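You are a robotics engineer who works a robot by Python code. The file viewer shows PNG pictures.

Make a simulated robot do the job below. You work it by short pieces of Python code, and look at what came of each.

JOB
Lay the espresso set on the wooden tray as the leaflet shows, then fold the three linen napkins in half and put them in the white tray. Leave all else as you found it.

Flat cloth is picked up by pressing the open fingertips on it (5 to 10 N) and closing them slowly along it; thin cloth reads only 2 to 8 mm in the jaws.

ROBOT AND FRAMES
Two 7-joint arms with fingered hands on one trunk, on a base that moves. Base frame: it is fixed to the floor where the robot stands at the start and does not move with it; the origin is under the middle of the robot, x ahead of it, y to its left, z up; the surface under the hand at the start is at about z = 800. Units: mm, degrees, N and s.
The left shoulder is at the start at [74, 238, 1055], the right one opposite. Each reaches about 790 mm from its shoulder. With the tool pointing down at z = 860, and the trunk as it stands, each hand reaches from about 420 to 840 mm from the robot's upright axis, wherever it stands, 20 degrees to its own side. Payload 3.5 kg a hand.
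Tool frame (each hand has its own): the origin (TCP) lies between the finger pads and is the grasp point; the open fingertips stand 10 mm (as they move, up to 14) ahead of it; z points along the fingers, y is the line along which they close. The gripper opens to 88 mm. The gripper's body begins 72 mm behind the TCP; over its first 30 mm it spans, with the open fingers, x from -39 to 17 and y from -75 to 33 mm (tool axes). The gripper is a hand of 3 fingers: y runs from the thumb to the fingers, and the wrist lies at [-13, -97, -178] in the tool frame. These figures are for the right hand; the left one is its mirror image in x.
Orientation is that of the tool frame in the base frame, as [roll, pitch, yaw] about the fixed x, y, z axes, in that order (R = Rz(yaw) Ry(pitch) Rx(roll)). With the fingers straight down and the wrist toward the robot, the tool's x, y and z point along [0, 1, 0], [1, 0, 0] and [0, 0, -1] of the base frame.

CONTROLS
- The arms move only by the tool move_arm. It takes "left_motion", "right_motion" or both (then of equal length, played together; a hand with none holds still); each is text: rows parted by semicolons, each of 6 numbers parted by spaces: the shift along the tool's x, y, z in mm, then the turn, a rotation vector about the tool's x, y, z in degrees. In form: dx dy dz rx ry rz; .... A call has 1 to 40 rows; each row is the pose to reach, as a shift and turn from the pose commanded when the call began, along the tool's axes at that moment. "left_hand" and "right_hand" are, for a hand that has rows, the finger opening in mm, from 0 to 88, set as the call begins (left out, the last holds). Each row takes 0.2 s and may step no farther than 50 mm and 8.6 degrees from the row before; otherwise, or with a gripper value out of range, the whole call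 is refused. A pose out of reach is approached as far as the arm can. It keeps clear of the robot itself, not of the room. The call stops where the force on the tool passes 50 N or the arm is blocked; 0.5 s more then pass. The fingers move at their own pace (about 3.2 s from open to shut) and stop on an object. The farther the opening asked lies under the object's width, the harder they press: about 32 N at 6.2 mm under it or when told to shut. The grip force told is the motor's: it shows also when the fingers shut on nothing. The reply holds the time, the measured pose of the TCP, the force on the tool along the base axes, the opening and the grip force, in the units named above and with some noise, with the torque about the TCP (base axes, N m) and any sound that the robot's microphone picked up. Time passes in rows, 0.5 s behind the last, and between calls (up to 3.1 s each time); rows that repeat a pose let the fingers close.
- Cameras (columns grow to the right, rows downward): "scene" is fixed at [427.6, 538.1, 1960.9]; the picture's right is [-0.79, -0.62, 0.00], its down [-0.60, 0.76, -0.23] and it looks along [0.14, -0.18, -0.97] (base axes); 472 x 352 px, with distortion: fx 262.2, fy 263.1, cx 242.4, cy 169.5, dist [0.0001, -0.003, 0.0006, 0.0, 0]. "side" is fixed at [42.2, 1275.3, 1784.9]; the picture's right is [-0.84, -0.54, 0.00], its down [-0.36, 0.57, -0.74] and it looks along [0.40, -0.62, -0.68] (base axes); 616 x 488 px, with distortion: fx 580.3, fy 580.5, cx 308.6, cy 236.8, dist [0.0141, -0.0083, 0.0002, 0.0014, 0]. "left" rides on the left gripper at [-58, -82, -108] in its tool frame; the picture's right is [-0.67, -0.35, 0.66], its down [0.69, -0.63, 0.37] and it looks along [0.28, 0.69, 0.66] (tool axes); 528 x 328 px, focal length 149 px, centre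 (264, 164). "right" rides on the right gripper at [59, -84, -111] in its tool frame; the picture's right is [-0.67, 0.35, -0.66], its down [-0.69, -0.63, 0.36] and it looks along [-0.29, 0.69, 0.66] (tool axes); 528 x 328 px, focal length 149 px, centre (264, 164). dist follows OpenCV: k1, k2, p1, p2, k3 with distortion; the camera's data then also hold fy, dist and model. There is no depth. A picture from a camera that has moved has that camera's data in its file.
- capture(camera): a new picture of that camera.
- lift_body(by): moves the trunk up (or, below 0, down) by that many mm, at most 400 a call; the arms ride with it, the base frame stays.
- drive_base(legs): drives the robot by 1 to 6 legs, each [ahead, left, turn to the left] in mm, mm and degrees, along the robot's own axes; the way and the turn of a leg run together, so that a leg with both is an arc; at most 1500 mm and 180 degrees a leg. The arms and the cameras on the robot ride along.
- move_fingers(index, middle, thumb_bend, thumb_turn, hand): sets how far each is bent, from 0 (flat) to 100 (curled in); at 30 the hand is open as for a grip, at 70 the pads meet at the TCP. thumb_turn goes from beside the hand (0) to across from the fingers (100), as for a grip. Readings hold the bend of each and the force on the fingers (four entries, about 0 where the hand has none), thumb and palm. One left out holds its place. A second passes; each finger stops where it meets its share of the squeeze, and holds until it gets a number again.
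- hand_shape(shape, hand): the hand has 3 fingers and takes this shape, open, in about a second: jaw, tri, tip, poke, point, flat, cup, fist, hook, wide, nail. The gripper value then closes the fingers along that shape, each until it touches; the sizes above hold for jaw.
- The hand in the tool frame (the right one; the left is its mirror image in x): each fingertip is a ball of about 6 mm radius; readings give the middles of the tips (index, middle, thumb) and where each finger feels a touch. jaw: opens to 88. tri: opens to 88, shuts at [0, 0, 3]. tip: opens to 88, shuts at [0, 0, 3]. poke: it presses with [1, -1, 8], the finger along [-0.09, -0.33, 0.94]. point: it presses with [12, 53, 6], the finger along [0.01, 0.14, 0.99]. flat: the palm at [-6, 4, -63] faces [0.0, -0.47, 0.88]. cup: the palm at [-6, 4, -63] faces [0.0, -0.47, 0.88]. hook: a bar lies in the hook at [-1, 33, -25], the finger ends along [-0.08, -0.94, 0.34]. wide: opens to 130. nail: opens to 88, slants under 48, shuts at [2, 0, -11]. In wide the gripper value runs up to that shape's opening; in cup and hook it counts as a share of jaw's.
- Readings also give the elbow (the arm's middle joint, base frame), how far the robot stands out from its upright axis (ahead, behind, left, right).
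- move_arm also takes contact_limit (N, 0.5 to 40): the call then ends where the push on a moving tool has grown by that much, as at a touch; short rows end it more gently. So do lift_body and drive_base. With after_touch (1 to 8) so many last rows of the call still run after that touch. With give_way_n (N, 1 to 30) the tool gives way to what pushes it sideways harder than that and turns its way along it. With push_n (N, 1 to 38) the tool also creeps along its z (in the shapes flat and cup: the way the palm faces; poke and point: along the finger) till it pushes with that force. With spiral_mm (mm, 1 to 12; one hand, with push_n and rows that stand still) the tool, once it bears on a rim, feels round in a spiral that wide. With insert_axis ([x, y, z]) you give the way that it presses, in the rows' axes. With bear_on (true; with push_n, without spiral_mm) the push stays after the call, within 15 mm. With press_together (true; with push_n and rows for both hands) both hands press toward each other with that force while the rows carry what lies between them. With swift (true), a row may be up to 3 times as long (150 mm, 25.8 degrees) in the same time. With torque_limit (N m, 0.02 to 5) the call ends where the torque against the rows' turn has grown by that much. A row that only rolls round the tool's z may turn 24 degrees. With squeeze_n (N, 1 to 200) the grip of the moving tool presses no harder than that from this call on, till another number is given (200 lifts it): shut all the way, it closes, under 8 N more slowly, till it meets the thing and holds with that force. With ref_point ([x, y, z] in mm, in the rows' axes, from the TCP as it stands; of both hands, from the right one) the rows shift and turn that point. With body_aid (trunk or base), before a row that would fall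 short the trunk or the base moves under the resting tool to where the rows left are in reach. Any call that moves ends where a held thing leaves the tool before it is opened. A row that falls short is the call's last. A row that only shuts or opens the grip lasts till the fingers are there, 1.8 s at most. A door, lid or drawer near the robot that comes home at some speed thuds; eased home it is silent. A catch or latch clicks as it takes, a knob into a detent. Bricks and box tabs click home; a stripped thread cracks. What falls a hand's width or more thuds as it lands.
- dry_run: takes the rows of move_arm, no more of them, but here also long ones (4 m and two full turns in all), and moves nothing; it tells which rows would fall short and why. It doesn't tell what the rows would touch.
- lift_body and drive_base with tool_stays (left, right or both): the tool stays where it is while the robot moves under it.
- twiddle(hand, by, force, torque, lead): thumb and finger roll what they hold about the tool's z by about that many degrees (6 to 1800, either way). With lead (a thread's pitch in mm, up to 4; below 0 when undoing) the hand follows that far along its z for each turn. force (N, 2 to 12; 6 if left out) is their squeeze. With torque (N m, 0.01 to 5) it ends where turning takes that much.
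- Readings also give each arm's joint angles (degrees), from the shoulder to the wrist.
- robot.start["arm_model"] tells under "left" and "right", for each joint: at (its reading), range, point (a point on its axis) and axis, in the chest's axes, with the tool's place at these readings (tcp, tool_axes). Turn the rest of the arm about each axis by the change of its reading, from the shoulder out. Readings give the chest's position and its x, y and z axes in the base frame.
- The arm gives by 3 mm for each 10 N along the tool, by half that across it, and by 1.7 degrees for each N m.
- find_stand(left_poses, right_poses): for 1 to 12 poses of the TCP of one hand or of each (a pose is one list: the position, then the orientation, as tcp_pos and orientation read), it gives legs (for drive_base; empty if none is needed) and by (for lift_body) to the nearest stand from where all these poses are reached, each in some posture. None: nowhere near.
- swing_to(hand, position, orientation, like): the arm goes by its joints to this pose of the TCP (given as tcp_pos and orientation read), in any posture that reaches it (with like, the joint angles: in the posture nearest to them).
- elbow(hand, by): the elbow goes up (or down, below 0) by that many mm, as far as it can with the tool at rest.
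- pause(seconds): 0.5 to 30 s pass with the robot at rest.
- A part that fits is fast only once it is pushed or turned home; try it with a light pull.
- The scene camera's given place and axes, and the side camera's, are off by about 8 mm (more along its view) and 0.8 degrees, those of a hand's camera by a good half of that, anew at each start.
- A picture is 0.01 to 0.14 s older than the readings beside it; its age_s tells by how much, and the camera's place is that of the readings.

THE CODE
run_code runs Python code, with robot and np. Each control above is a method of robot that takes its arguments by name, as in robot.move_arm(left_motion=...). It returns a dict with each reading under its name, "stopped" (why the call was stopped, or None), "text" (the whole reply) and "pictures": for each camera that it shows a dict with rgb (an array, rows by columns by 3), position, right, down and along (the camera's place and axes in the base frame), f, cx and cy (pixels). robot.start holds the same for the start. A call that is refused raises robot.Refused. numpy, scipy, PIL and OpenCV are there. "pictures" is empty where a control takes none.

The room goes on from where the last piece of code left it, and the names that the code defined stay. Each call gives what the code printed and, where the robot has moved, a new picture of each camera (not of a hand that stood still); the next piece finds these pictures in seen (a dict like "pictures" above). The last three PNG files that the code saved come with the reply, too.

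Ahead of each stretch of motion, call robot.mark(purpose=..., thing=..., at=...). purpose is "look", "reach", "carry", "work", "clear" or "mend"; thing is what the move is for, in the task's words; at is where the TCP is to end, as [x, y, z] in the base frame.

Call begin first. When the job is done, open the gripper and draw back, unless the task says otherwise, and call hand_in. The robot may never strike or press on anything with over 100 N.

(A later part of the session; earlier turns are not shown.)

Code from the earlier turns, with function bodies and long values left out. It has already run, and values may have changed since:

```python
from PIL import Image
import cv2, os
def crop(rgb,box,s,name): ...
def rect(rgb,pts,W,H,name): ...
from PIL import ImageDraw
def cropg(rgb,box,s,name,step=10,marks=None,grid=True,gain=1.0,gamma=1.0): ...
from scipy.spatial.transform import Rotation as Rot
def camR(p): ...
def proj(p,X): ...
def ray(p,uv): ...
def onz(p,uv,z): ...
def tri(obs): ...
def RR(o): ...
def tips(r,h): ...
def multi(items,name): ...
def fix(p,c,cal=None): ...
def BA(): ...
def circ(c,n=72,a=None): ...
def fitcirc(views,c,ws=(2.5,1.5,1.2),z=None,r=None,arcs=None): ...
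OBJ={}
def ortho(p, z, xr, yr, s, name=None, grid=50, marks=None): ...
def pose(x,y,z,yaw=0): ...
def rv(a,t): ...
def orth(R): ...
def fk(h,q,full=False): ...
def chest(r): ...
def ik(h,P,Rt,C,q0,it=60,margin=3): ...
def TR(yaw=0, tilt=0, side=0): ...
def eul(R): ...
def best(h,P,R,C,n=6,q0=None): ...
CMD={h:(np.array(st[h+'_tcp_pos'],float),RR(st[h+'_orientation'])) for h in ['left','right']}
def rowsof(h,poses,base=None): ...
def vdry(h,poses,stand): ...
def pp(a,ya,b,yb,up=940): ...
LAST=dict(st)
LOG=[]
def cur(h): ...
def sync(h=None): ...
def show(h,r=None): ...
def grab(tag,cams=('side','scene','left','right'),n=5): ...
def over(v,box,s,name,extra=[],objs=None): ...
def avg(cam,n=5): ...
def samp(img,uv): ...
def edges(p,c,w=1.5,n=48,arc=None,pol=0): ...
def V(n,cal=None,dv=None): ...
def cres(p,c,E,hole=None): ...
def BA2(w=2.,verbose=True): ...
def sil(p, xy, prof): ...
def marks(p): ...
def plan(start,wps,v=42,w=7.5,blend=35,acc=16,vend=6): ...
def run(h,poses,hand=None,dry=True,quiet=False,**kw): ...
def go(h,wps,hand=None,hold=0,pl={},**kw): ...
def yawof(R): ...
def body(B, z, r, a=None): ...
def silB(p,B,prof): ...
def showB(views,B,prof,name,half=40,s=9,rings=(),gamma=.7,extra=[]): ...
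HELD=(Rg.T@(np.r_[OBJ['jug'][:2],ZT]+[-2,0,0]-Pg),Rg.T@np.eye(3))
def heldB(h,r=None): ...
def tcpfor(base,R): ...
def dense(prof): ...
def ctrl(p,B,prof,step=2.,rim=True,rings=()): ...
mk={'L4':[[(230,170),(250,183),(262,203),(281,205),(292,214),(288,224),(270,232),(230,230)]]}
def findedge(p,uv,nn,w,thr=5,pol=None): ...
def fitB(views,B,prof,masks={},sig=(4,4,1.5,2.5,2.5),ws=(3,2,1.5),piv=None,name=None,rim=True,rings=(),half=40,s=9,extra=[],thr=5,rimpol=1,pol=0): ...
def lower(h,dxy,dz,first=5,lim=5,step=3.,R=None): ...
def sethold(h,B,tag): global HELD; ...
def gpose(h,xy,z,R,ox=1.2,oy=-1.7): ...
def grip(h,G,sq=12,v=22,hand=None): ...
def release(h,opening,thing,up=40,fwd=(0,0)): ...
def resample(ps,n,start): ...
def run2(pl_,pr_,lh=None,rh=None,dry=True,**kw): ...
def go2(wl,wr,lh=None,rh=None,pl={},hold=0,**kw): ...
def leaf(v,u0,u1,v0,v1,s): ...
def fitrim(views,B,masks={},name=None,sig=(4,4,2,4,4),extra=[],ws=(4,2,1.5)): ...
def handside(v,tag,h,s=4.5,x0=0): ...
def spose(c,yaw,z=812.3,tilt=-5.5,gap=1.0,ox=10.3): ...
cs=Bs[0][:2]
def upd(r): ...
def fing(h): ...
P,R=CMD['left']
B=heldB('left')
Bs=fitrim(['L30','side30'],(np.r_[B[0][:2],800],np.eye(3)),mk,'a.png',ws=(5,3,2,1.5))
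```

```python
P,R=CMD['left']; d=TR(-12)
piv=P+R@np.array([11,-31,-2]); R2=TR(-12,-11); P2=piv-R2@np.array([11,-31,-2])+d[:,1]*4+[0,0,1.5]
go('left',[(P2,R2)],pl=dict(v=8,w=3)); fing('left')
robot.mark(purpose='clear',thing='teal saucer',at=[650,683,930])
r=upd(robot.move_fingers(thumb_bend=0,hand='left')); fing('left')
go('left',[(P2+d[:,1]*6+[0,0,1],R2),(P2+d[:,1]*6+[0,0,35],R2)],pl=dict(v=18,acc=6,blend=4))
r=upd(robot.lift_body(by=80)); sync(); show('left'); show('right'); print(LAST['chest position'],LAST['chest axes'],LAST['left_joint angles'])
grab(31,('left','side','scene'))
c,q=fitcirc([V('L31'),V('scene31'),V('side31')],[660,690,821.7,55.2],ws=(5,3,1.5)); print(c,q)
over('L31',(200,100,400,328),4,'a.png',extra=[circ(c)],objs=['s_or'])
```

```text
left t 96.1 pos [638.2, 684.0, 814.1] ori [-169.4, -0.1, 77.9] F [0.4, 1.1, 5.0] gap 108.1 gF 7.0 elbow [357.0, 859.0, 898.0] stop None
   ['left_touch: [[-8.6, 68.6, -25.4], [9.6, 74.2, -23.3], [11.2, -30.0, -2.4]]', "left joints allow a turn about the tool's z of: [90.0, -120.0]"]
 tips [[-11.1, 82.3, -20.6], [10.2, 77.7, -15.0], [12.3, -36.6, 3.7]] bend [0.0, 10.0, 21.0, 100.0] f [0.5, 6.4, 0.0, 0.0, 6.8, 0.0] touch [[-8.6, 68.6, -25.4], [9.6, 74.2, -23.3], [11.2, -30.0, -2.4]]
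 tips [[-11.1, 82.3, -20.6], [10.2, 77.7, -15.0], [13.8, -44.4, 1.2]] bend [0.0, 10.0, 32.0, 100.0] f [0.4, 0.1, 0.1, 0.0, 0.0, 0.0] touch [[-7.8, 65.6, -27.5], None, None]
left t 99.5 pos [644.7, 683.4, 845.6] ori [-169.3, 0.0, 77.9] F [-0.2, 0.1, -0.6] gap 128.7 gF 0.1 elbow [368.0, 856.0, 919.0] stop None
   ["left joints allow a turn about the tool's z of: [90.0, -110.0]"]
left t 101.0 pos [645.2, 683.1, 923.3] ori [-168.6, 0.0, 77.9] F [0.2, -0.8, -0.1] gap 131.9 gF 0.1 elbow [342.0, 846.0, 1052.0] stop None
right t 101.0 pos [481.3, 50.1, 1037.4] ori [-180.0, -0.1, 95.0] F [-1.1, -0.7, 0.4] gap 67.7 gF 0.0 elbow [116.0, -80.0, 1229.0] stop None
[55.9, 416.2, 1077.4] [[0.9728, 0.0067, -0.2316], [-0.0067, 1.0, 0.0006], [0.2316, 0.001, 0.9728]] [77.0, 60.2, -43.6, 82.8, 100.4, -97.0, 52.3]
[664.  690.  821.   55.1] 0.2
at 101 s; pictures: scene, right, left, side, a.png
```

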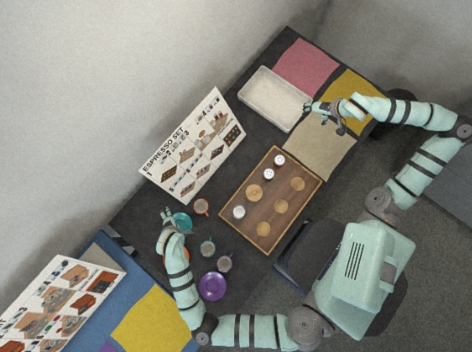

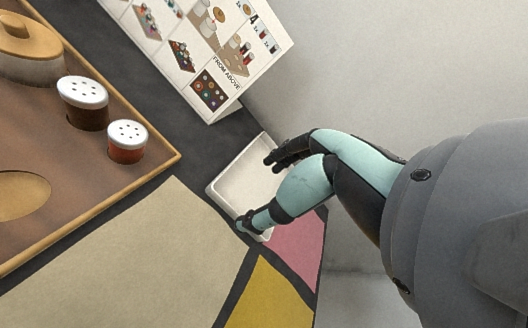

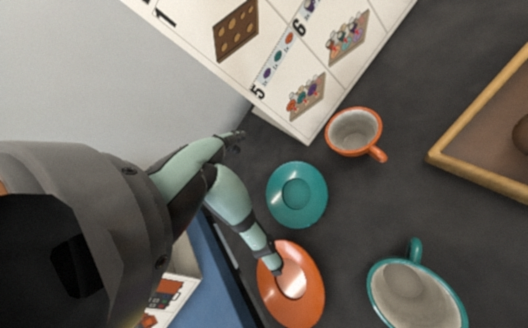

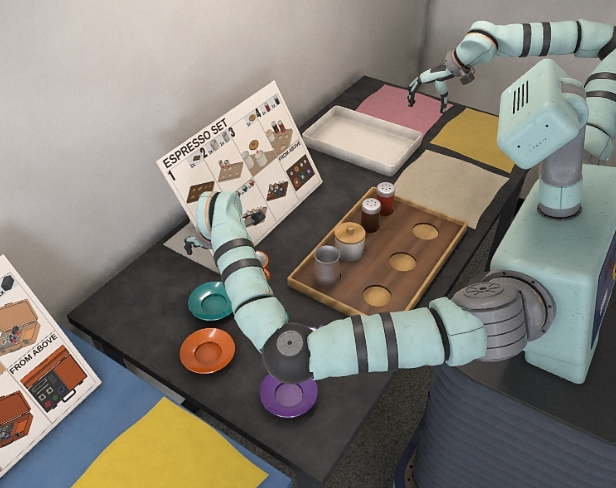

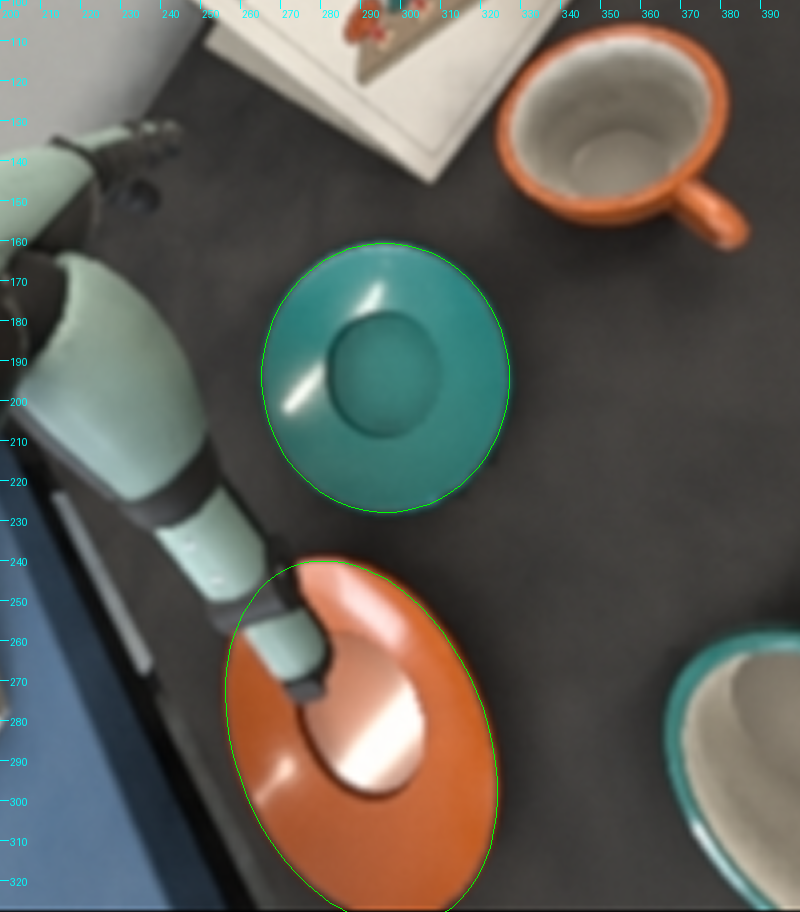

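```python
OBJ['s_teal']=np.r_[c[:2],821.7,55.2]
robot.mark(purpose='reach',thing='orange saucer',at=[637,798,817])
r=upd(robot.move_fingers(index=54,middle=54,thumb_bend=80,thumb_turn=100,hand='left')); show('left'); fing('left')
grab(32,('left','side','right'))
p=V('L32'); 
multi([(p['rgb'],(190,120,310,240),6,dict(marks=list(proj(p,tips(LAST,'left'))),gamma=.6)),(V('side32')['rgb'],(175,190,265,280),8,dict(marks=list(proj(V('side32'),tips(LAST,'left'))),gamma=.6))],'a.png')
```

```text
left t 102.3 pos [644.6, 683.4, 925.2] ori [-168.8, 0.0, 77.9] F [0.3, 0.1, 0.0] gap 55.8 gF 0.0 elbow [342.0, 847.0, 1053.0] stop None
 tips [[-6.9, 57.5, -3.0], [10.0, 55.7, -3.3], [0.9, -11.9, 5.5]] bend [25.0, 27.0, 75.0, 100.0] f [0.0, 0.0, 0.0, 0.0, 0.0, 0.0] touch None
at 102 s; pictures: scene, left, side, a.png
```

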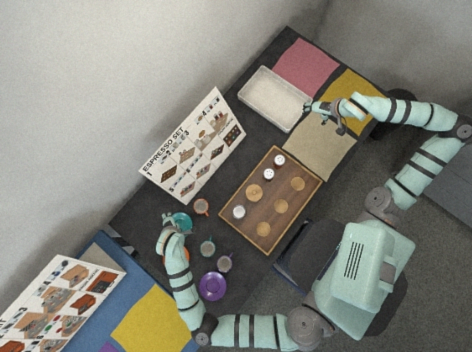

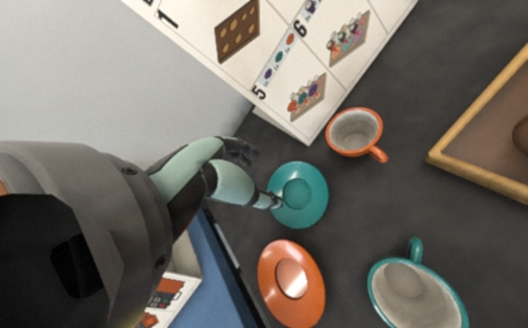

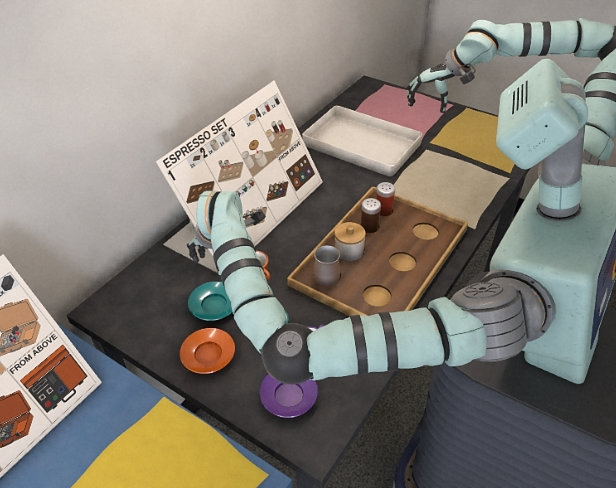

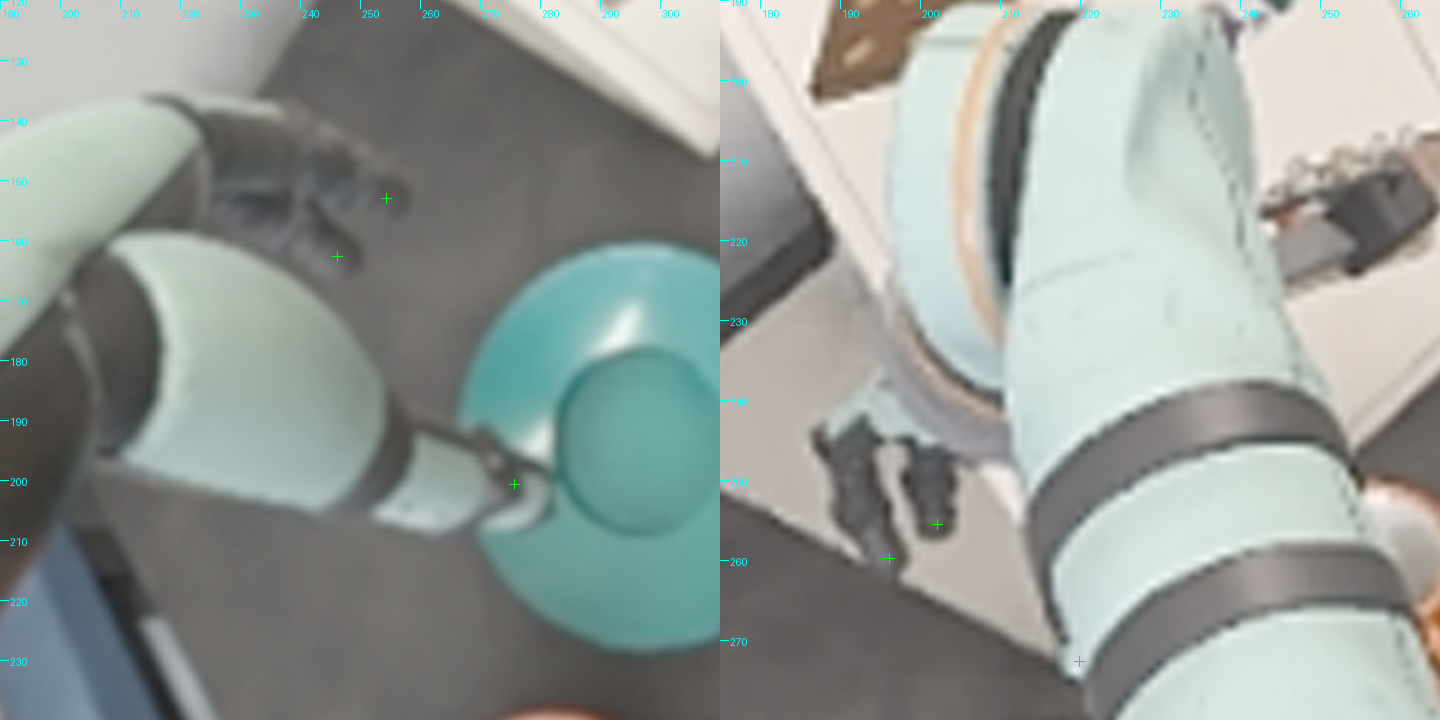

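```python
def rimpose(c,head,r,z,th=35,ox=1.5):
    d=TR(head); return np.r_[c[:2],z]+d[:,1]*r-d[:,0]*ox,TR(head,-th)
sync('left')
def chain(h,wps,n=38):
    ps=plan(CMD[h],wps,v=45,w=8)
    if len(ps)>n: ps=resample(ps,n,CMD[h])
    return robot.dry_run(**{h+'_motion':rowsof(h,ps)})['text'].split('\n')[0]
for hd in (20,40,55,70,90):
    print(hd,chain('left',[rimpose(OBJ['s_or'],hd,66,860),rimpose(OBJ['s_or'],hd,66,820)]))
for hd in (55,90):
  for hp in (-90,-60,30):
    print(hd,hp,chain('left',[rimpose(OBJ['s_or'],hd,50,860),rimpose(OBJ['s_or'],hd,50,930),rimpose([440,640],(hd+hp)/2,50,930),rimpose(OBJ['h_or'],hp,50,930),rimpose(OBJ['h_or'],hp,50,830)]))
```

```text
20 every row is in reach
40 every row is in reach
55 every row is in reach
70 every row is in reach
90 every row is in reach
55 -90 every row is in reach
55 -60 every row is in reach
55 30 every row is in reach
90 -90 every row is in reach
90 -60 every row is in reach
90 30 every row is in reach
at 102 s; pictures: scene, side
```

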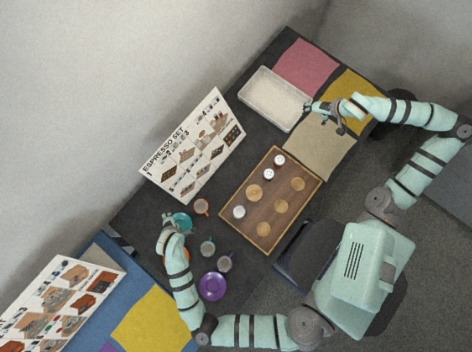

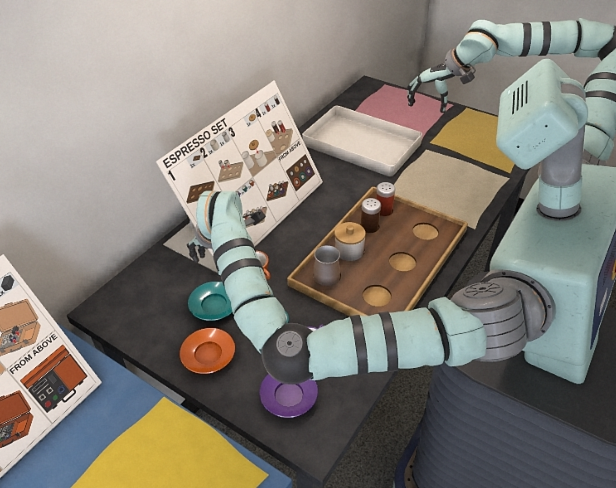

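```python
HD_=50
G=rimpose(OBJ['s_or'],HD_,64,848)
go('left',[(G[0]+[0,-10,35],TR(HD_-8,-32)),G],pl=dict(v=36,blend=20)); fing('left')
print(LAST['left_joint angles'])
grab(33,('left','side','scene'))
def plane(v,c,head,s=6,rr=(-60,130),zz=(790,900),x0=0,marks=[]):
    p=V(v); d=TR(head); Rr,Z=np.meshgrid(np.arange(*rr,1/s),np.arange(zz[1],zz[0],-1/s))
    X=np.r_[c[:2],0]+Rr.reshape(-1,1)*d[:,1]+x0*d[:,0]+np.c_[np.zeros((Z.size,2)),Z.ravel()]
    uv=proj(p,X).reshape(*Rr.shape,2).astype(np.float32)
    o=np.clip(cv2.remap(p['rgb'].astype(np.float32),uv[...,0],uv[...,1],cv2.INTER_CUBIC),0,255); im=Image.fromarray((255*(o/255)**.6).astype(np.uint8)); dr=ImageDraw.Draw(im)
    for t in marks:
        u,w=((t[:2]-c[:2])@d[:2,1]-rr[0])*s,(zz[1]-t[2])*s; dr.ellipse([u-6*s,w-6*s,u+6*s,w+6*s],outline=(0,255,0))
    for y in range(rr[0],rr[1],10):
        for z in range(zz[0],zz[1],10): dr.point([((y-rr[0])*s+i,(zz[1]-z)*s+j) for i in(0,1) for j in(0,1)],fill=(255,0,0))
    return np.array(im)
def rz(c,head,h='left'):
    d=TR(head); T_=tips(LAST,h)-np.r_[c[:2],0]; return np.c_[T_@d[:,0],T_@d[:,1],T_[:,2]]
print(rz(OBJ['s_or'],HD_))
p=V('L33'); q=V('side33')
multi([(p['rgb'],(200,120,360,280),5,dict(marks=list(proj(p,tips(LAST,'left')))+[proj(p,circ(OBJ['s_or']))],gamma=.6)),(q['rgb'],(130,280,240,390),7,dict(marks=list(proj(q,tips(LAST,'left'))),gamma=.6))],'a.png')
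```

```text
left t 105.2 pos [632.5, 845.9, 847.8] ori [-145.2, 0.1, 140.1] F [0.5, -0.6, -1.2] gap 1.9 gF 0.0 elbow [347.0, 840.0, 1051.0] stop None
   ["left joints allow a turn about the tool's z of: [60.0, -20.0]"]
 tips [[-3.9, 23.5, 3.5], [8.5, 22.9, 2.5], [-4.3, 8.3, -3.9]] bend [54.0, 54.0, 80.0, 100.0] f [0.0, 0.0, 0.0, 0.1, 0.0, 0.1] touch None
[78.4, 59.3, -52.0, 44.0, 112.9, -109.0, 84.6]
[[ -5.9  82.  831.5]
 [  6.5  82.  832.7]
 [ -6.3  73.7 846.3]]
at 105 s; pictures: scene, left, side, a.png
```

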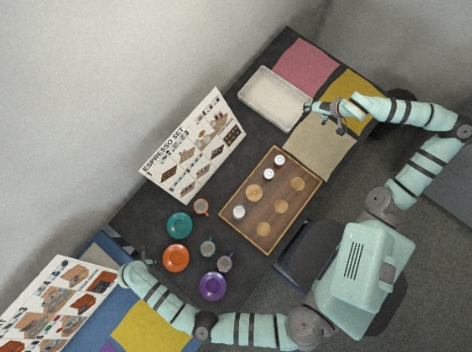

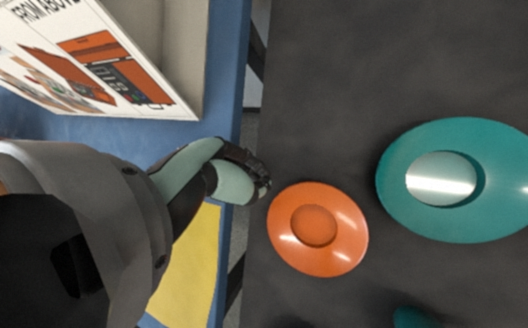

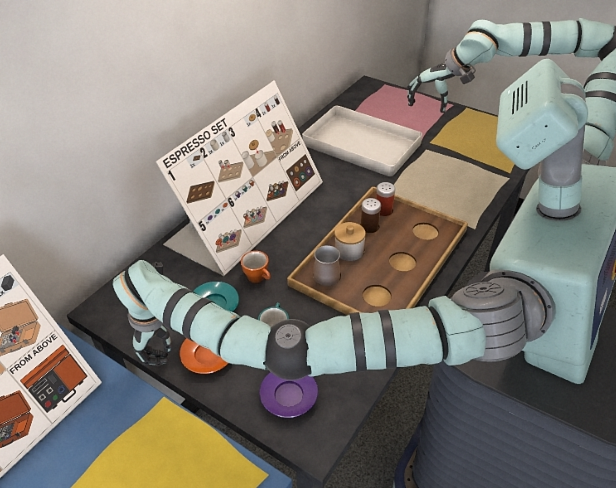

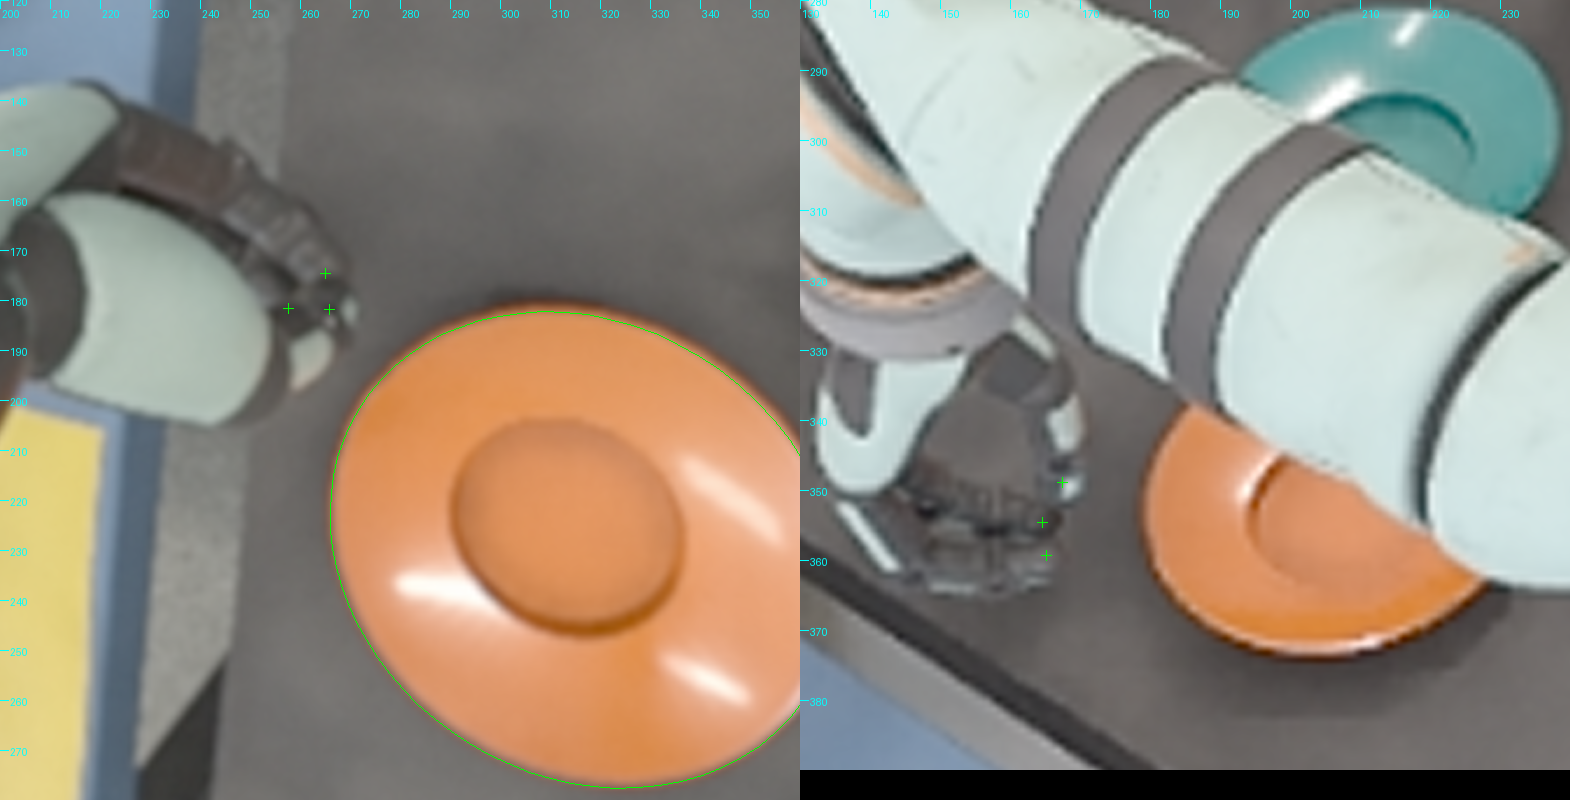

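```python
grab(33,('side',),10)
Tt=tips(LAST,'left')
a=plane('side33',OBJ['s_or'],HD_,s=8,rr=(30,150),zz=(800,910),x0=6.5,marks=[Tt[1]])
b=plane('side33',OBJ['s_or'],HD_,s=8,rr=(40,120),zz=(800,910),x0=-6.3,marks=[Tt[0],Tt[2]])
Image.fromarray(np.concatenate([a,b],1)).save('a.png')
for n,vs in [('s_or',['L33']),('s_teal',['L33'])]:
    c,q=fitcirc([V(v) for v in vs],OBJ[n],ws=(3,2),z=821.3); print(n,c,q,OBJ[n])
# well: top edge and floor edge
for n,vs in [('s_or',['L2','L33','L31','side0','L10']),('s_teal',['L33','L31'])]:
    c,q=fitcirc([V(v) for v in vs],[*OBJ[n][:2],810,24.5],ws=(3,2)); print('well',n,c,q)
it=[]
for v in ['L2','L10','L33']:
    p=V(v); c0=OBJ['s_or']; u=proj(p,[*c0[:2],810])[0].astype(int)
    it.append((p['rgb'],(u[0]-45,u[1]-45,u[0]+45,u[1]+45),6,dict(marks=[proj(p,circ([*c0[:2],z,24.5])) for z in (805,810)],gamma=.8)))
multi(it,'b.png')
```

```text
s_or [590.3 797.4 821.3  55. ] 0.09 [589.4 797.7 821.7  55.1]
s_teal [663.9 690.1 821.3  55. ] 0.25 [664.  690.  821.7  55.2]
well s_or [590.1 797.2 811.2  27.3] 0.14
well s_teal [664.  690.2 807.2  25.9] 0.4
at 105 s; pictures: a.png, b.png
```

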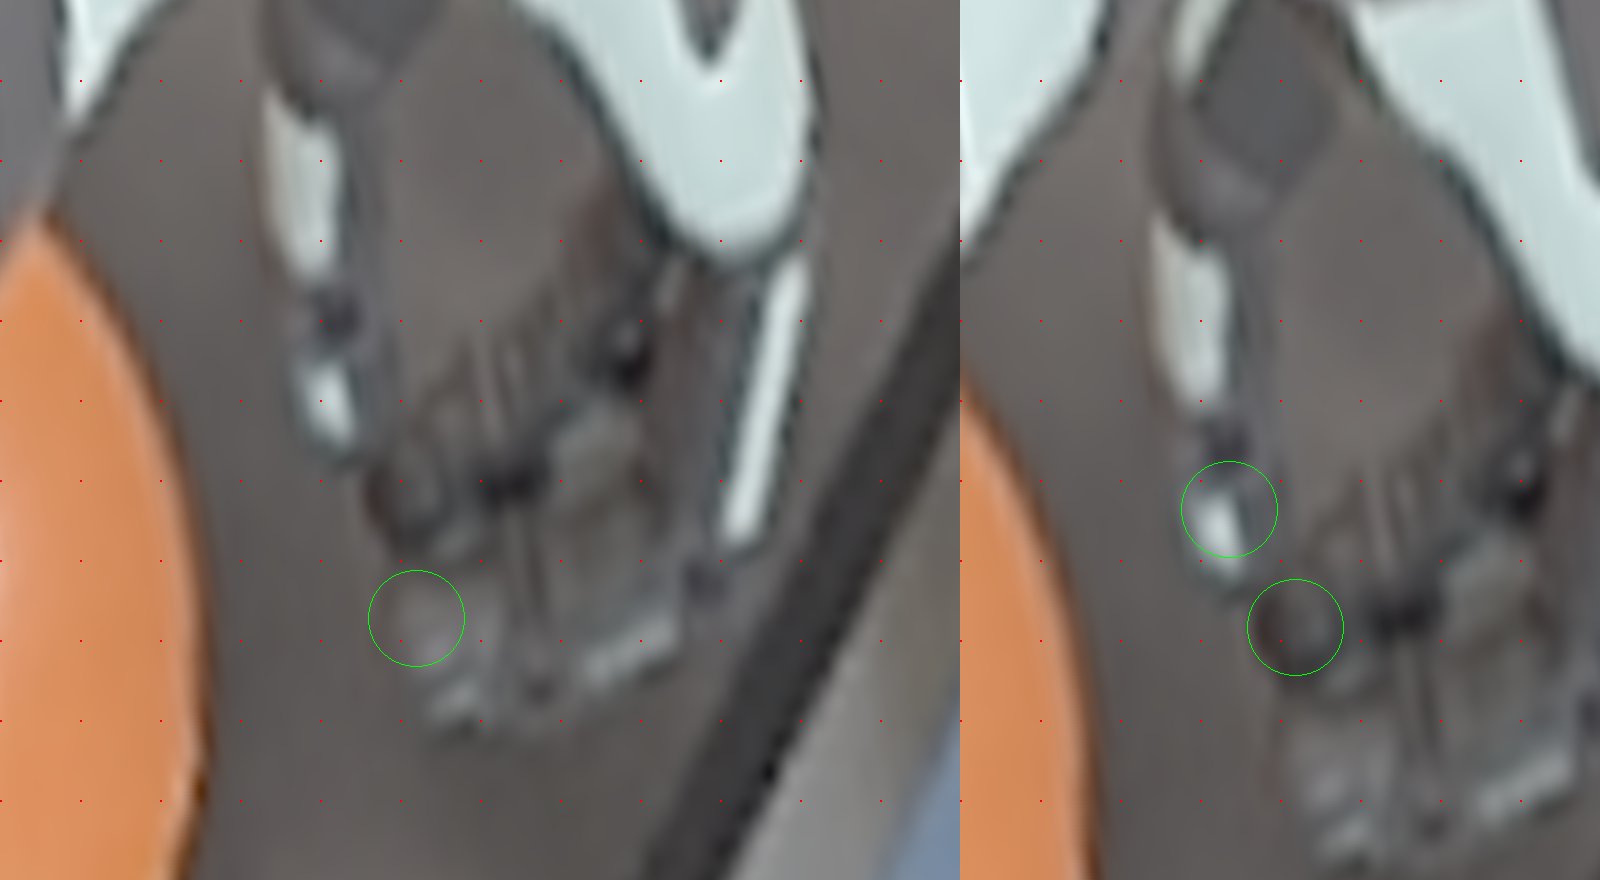

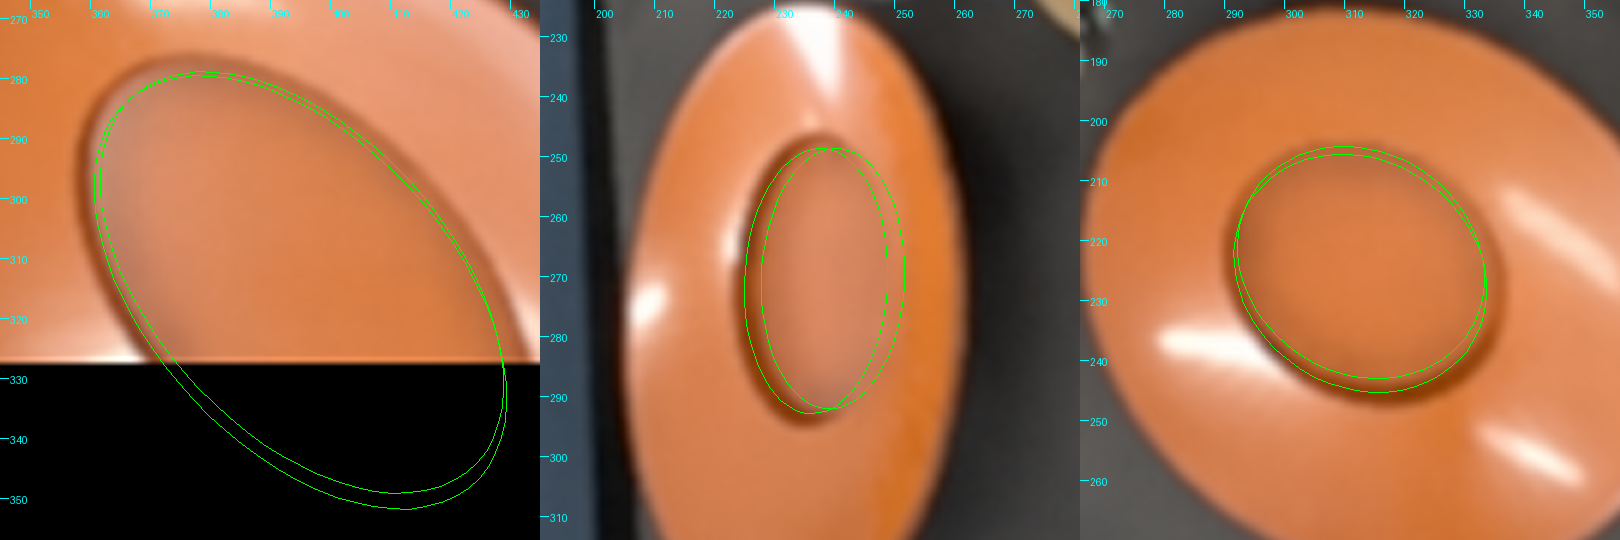

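```python
r=upd(robot.move_fingers(index=47,middle=47,thumb_bend=82,hand='left')); fing('left')
co=np.array([590.3,797.4])
def thumbpose(c,head,r,z,th=35,lat=None):
    # pose that puts the thumb tip's middle at radius r, height z, in the saucer's radial plane
    d=TR(head); R=TR(head,-th); t=np.array(LAST['left_fingertips'][2],float)
    if lat is not None: t[0]=lat
    return np.r_[c[:2],z]+d[:,1]*r-R@t,R
sync('left')
A=thumbpose(co,HD_,54.5,830.3); 
go('left',[A],pl=dict(v=14,acc=8),squeeze_n=40); fing('left'); print(rz(co,HD_))
```

```text
tips [[-4.7, 30.9, 3.0], [8.9, 32.0, 3.0], [-4.0, 12.0, -5.5]] bend [47.0, 47.0, 82.0, 100.0] f [0.0, 0.0, 0.1, 0.0, 0.0, 0.0] touch None
left t 108.0 pos [613.1, 831.4, 833.3] ori [-144.9, -0.1, 140.0] F [-0.3, 2.4, -0.7] gap 6.5 gF 0.6 elbow [328.0, 861.0, 1043.0] stop None
   ["left joints allow a turn about the tool's z of: [70.0, -30.0]"]
 tips [[-4.7, 30.9, 3.0], [8.9, 32.0, 3.0], [-4.0, 12.0, -5.5]] bend [47.0, 47.0, 82.0, 100.0] f [0.0, 0.1, 0.0, 0.0, 0.2, 0.0] touch None
[[ -0.3  64.3 813.1]
 [ 13.3  65.2 812.5]
 [  0.4  53.7 830.9]]
at 108 s; pictures: scene, left, side
```

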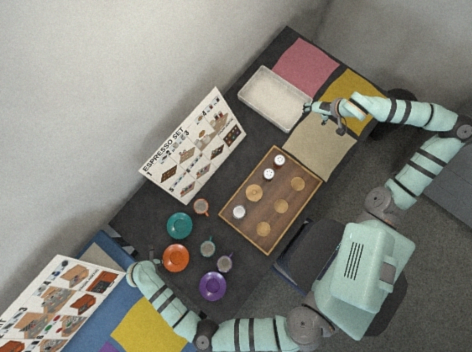

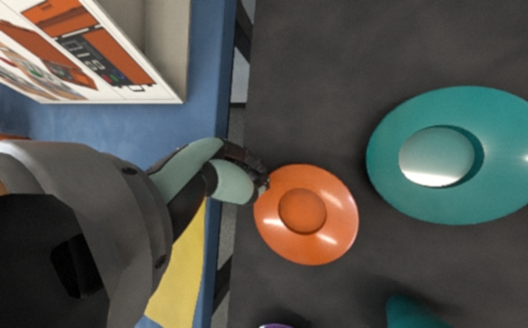

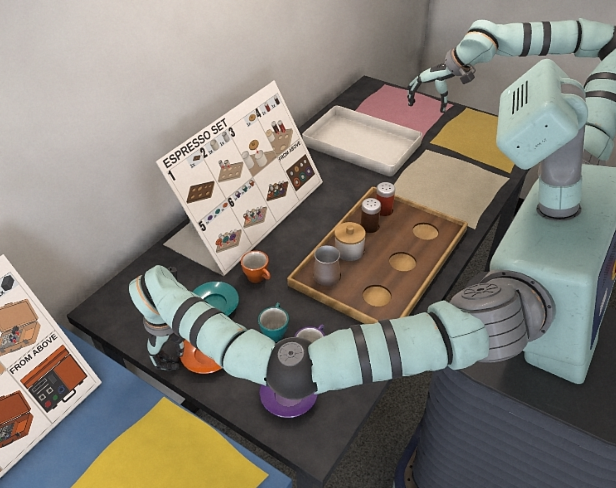

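```python
sync('left'); P,R=CMD['left']; d=TR(HD_)
run('left',[(P-d[:,1]*12*k+[0,0,-4.4*k],R) for k in (.25,.55,.85,1)],contact_limit=6); fing('left'); print(rz(co,HD_))
grab(34,('left',))
c,q=fitcirc([V('L34')],[*co,821.3,55],ws=(3,2),z=821.3); print(c,q)
r=upd(robot.move_fingers(index=66,hand='left')); show('left'); fing('left'); print(rz(co,HD_))
grab(35,('left','side'))
mk['L35']=[[(200,125),(250,135),(275,165),(276,190),(258,205),(240,210),(200,200)]]
Bs=fitrim(['L35'],(np.r_[co,799.8],np.eye(3)),mk,'a.png',ws=(5,3,2,1.5))
```

```text
left t 109.5 pos [605.7, 822.1, 828.2] ori [-144.9, -0.1, 139.9] F [-0.8, 0.9, 1.2] gap 6.5 gF 0.6 elbow [321.0, 868.0, 1041.0] stop None
   ['left_touch: [-, -, [-3.7, 15.6, -3.3]]', "left joints allow a turn about the tool's z of: [80.0, -40.0]"]
 tips [[-4.7, 30.9, 3.0], [8.9, 32.0, 3.0], [-4.1, 11.0, -5.8]] bend [47.0, 47.0, 82.0, 100.0] f [0.0, 0.1, 0.1, 0.0, 0.9, 0.1] touch [None, None, [-3.7, 15.6, -3.3]]
[[ -0.6  52.4 808. ]
 [ 13.   53.3 807.4]
 [ -0.   41.1 826.6]]
[590.6 797.3 821.3  54.8] 0.09
left t 110.7 pos [606.2, 821.9, 828.7] ori [-144.8, -0.1, 140.0] F [0.5, 0.3, 2.7] gap 0.0 gF 15.8 elbow [322.0, 867.0, 1042.0] stop None
 tips [[-6.1, 17.4, 4.7], [8.9, 32.0, 3.0], [-2.3, 9.0, -3.1]] bend [57.0, 47.0, 80.0, 100.0] f [14.9, 0.0, 0.0, 0.1, 16.0, 0.1] touch [[-5.6, 17.0, -3.9], None, [-2.1, 10.9, -1.3]]
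[[ -2.5  40.5 814.8]
 [ 12.5  53.4 807.8]
 [  1.3  38.1 826. ]]
fit [-4.92, -2.34, -0.17, -1.79, -1.6] base [586.  794.4 799.6] axis [-0.028, 0.031, 0.999] med 0.11 n 127
at 111 s; pictures: scene, left, side, a.png
```

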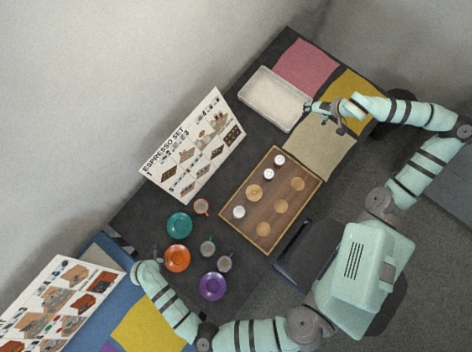

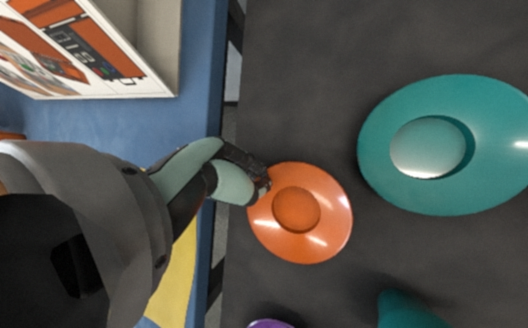

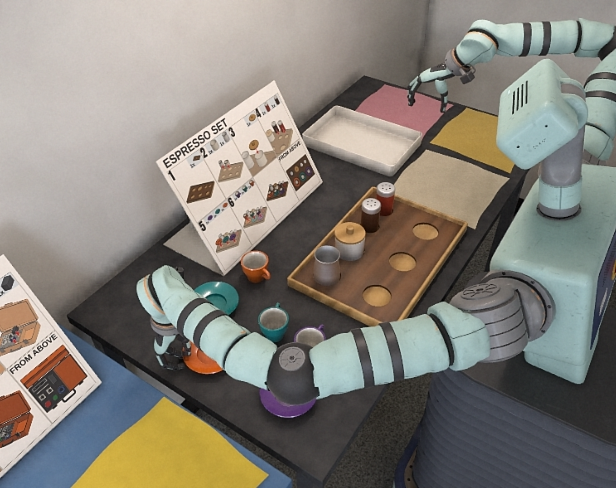

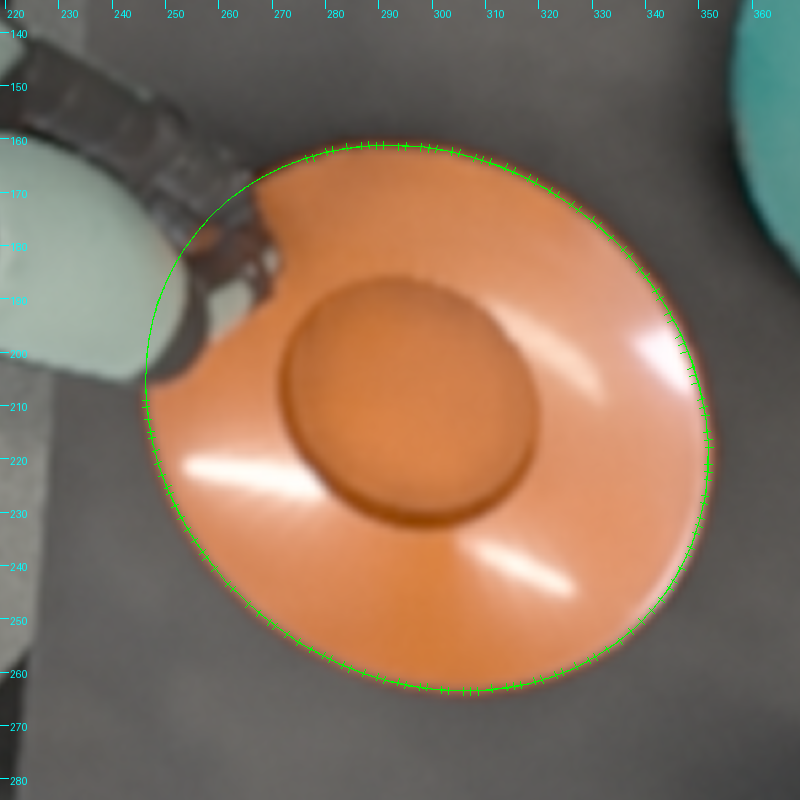

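```python
r=upd(robot.move_fingers(middle=59,hand='left')); fing('left')
robot.mark(purpose='carry',thing='orange saucer',at=[373,450,838])
sethold('left',Bs,35); sync('left'); P,R=CMD['left']
run('left',[(P+[0,0,z],R) for z in (2,6,11,15,17)]); fing('left')
grab(36,('left','side')); mk['L36']=mk['L35']
Bs2=fitrim(['L36'],heldB('left'),mk,'a.png',ws=(12,8,5,3,2,1.5),sig=(6,6,6,10,10))
def tiltinfo(B,head): 
    d=TR(head); n=B[1][:,2]; print(' sag(far side down) %.1f roll %.1f'%(np.degrees(np.arcsin(-n@d[:,1])),np.degrees(np.arcsin(n@d[:,0]))),'tips in saucer frame',np.round((tips(LAST,'left')-B[0])@B[1]@np.c_[d[:,0],d[:,1],[0,0,1]],1).tolist())
tiltinfo(Bs2,HD_)
```

```text
tips [[-6.6, 18.0, 5.2], [9.6, 18.7, 4.1], [-3.8, 9.7, -5.2]] bend [57.0, 57.0, 79.0, 100.0] f [16.1, 1.2, 0.0, 0.0, 17.6, 0.0] touch [[-6.0, 19.0, -6.0], [8.4, 15.4, 0.8], [-1.3, 13.5, -1.9]]
left t 112.9 pos [605.6, 822.0, 845.6] ori [-144.9, -0.1, 139.9] F [-1.2, 0.7, -1.6] gap 0.0 gF 18.1 elbow [321.0, 869.0, 1050.0] stop None
   ['left_touch: [[-6.1, 15.8, 1.3], [7.4, 14.7, 1.8], [-4.3, 13.4, -3.3]]', "left joints allow a turn about the tool's z of: [80.0, -40.0]"]
 tips [[-5.5, 18.3, 5.8], [8.0, 17.1, 3.2], [-4.7, 10.2, -4.9]] bend [56.0, 60.0, 81.0, 100.0] f [13.8, 4.6, 0.0, 0.0, 16.9, 0.1] touch [[-6.1, 15.8, 1.3], [7.4, 14.7, 1.8], [-4.3, 13.4, -3.3]]
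fit [4.65, -2.15, -7.07, 12.38, 0.48] base [589.8 796.9 809.8] axis [-0.021, -0.185, 0.983] med 0.09 n 122
 sag(far side down) 8.9 roll -5.9 tips in saucer frame [[0.5, 43.7, 14.0], [14.3, 44.5, 15.3], [2.7, 45.3, 27.2]]
at 113 s; pictures: scene, left, side, a.png
```

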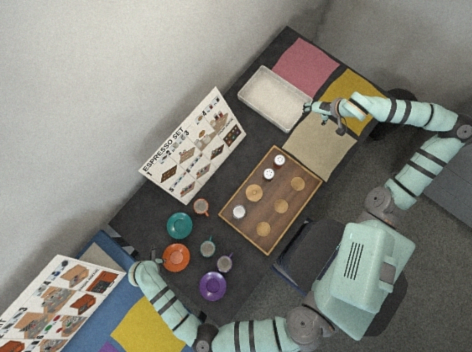

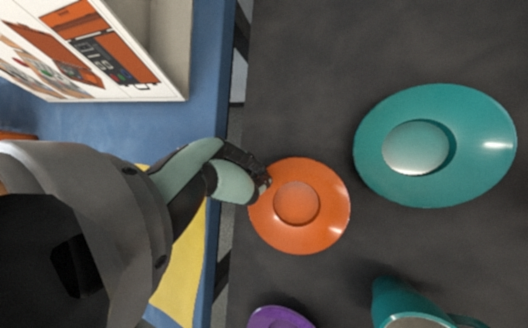

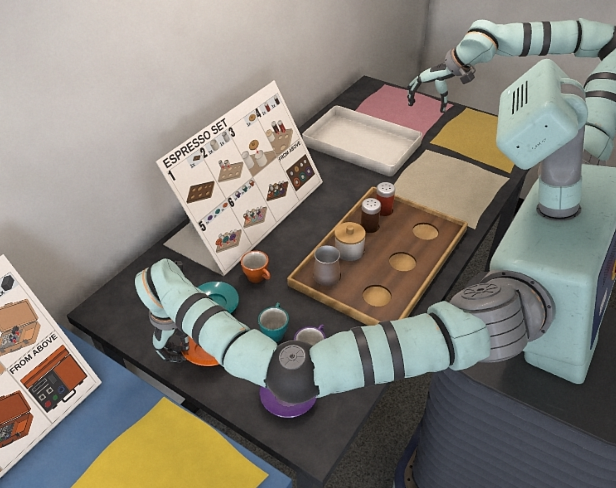

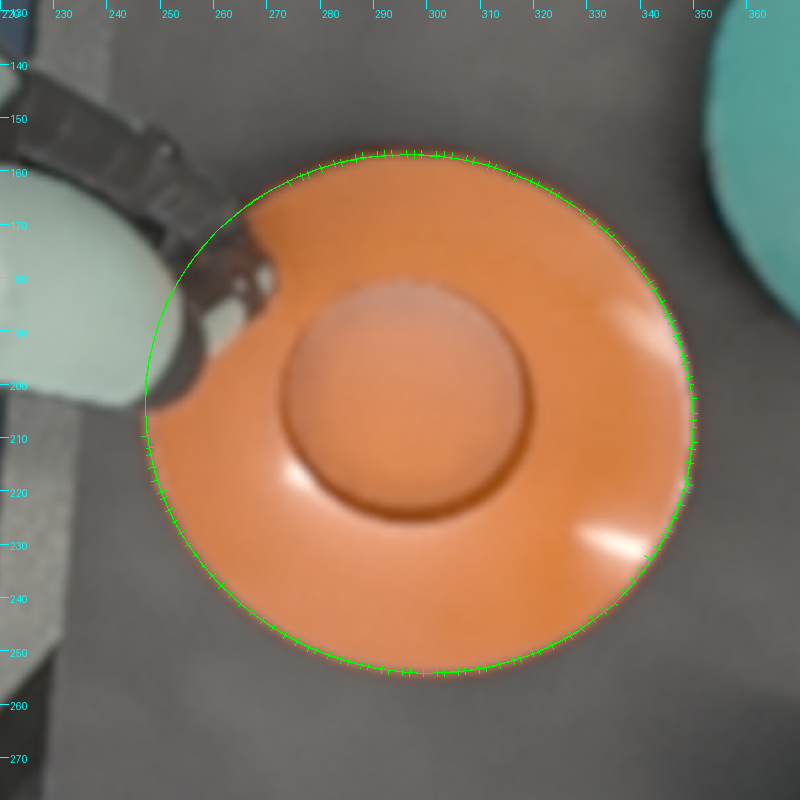

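```python
sethold('left',Bs2,36)
r=upd(robot.pause(seconds=1.5)); show('left'); fing('left')
grab(37,('left',)); mk['L37']=mk['L35']
Bs3=fitrim(['L37'],heldB('left'),mk,ws=(5,3,2,1.5),sig=(6,6,6,10,10)); tiltinfo(Bs3,HD_)
```

```text
left t 114.4 pos [605.7, 822.1, 845.4] ori [-144.9, -0.1, 139.9] F [-1.2, 0.7, -1.6] gap 0.0 gF 17.4 elbow [321.0, 869.0, 1050.0] stop None
 tips [[-5.5, 18.3, 5.8], [8.0, 17.1, 3.2], [-4.7, 10.2, -4.9]] bend [56.0, 60.0, 81.0, 100.0] f [13.7, 4.7, 0.0, 0.0, 16.9, 0.0] touch [[-6.0, 15.7, 1.8], [8.2, 13.8, 2.4], [-3.9, 13.4, -3.0]]
fit [-0.0, 0.08, 0.15, 0.04, -0.03] base [589.9 797.1 809.7] axis [-0.021, -0.186, 0.982] med 0.1 n 122
 sag(far side down) 9.0 roll -5.9 tips in saucer frame [[0.5, 43.6, 13.8], [14.2, 44.4, 15.1], [2.6, 45.2, 27.0]]
at 114 s; pictures: scene, side
```

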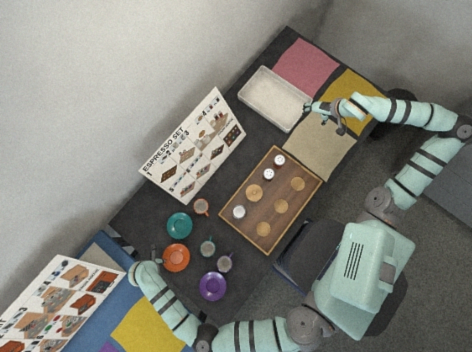

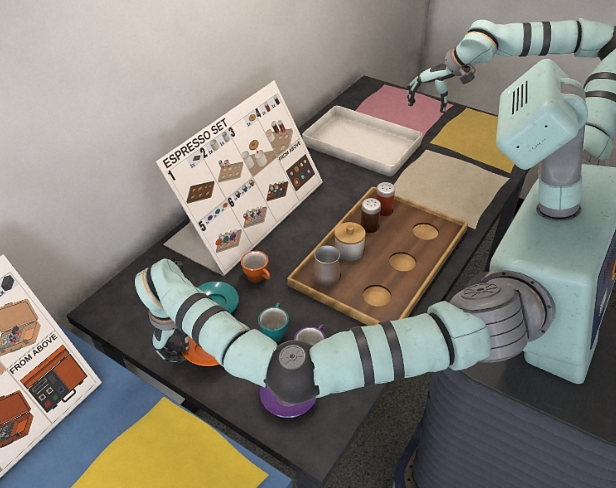

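```python
sethold('left',Bs3,37)
def Rz(a): return Rot.from_euler('z',a,degrees=True).as_matrix()
def sagR(h0,h1,sag): return Rz(h1-h0)@Rot.from_rotvec(-np.radians(sag)*TR(h0)[:,0]).as_matrix()
def toTCP(ps):
    o=[]
    for Pb,Rb in ps:
        R=Rb@HELD[1].T; o.append((np.array(Pb)-R@HELD[0],R))
    return o
def cmdB(h): P,R=CMD[h]; return P+R@HELD[0],R@HELD[1]
def carry(h,wps,pl={},**kw):
    ps=toTCP(plan(cmdB(h),wps,**pl)); print('rows',len(ps)); return run(h,ps,**kw)
tiltinfo((np.zeros(3),sagR(50,50,4)),50)
sync('left'); B=cmdB('left'); H=OBJ['h_or']
carry('left',[(B[0]+[-5,-3,92],sagR(50,45,6)),([H[0],H[1],903],sagR(50,-85,4)),([H[0],H[1],826],sagR(50,-90,3.5))],pl=dict(v=32,w=6.5,acc=9,blend=40,vend=5)); fing('left')
grab(38,('left','side','scene')); mk['L38']=mk['L35']
Bs4=fitrim(['L38'],heldB('left'),mk,'a.png',ws=(8,5,3,2,1.5),sig=(6,6,6,10,10),extra=[circ(H)]); tiltinfo(Bs4,-90); print(H)
```

```text
sag(far side down) 4.0 roll 0.0 tips in saucer frame [[58.9, 1086.1, 756.2], [72.4, 1086.9, 759.0], [59.7, 1086.6, 769.6]]
rows 30
left t 120.9 pos [381.6, 446.8, 858.4] ori [-139.5, 5.6, 0.7] F [-1.5, -0.8, -0.5] gap 0.0 gF 17.5 elbow [400.0, 688.0, 999.0] stop None
   ['left_touch: [[-5.5, 15.8, 2.1], [7.3, 14.8, 1.9], [-4.5, 13.1, -3.1]]', "left joints allow a turn about the tool's z of: [50.0, -100.0]"]
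 tips [[-5.5, 18.3, 5.8], [8.0, 17.1, 3.2], [-4.7, 10.2, -4.9]] bend [56.0, 60.0, 81.0, 100.0] f [13.8, 4.5, 0.1, 0.0, 16.8, 0.0] touch [[-5.5, 15.8, 2.1], [7.3, 14.8, 1.9], [-4.5, 13.1, -3.1]]
fit [0.3, 2.31, -2.06, -0.29, -2.19] base [375.  481.4 824.2] axis [-0.043, 0.068, 0.997] med 0.1 n 122
 sag(far side down) 3.9 roll -2.5 tips in saucer frame [[29.5, -35.3, 15.5], [19.5, -44.7, 16.3], [28.5, -38.3, 28.6]]
[373.4 480.8 813.7  31. ]
at 121 s; pictures: scene, left, side, a.png
```

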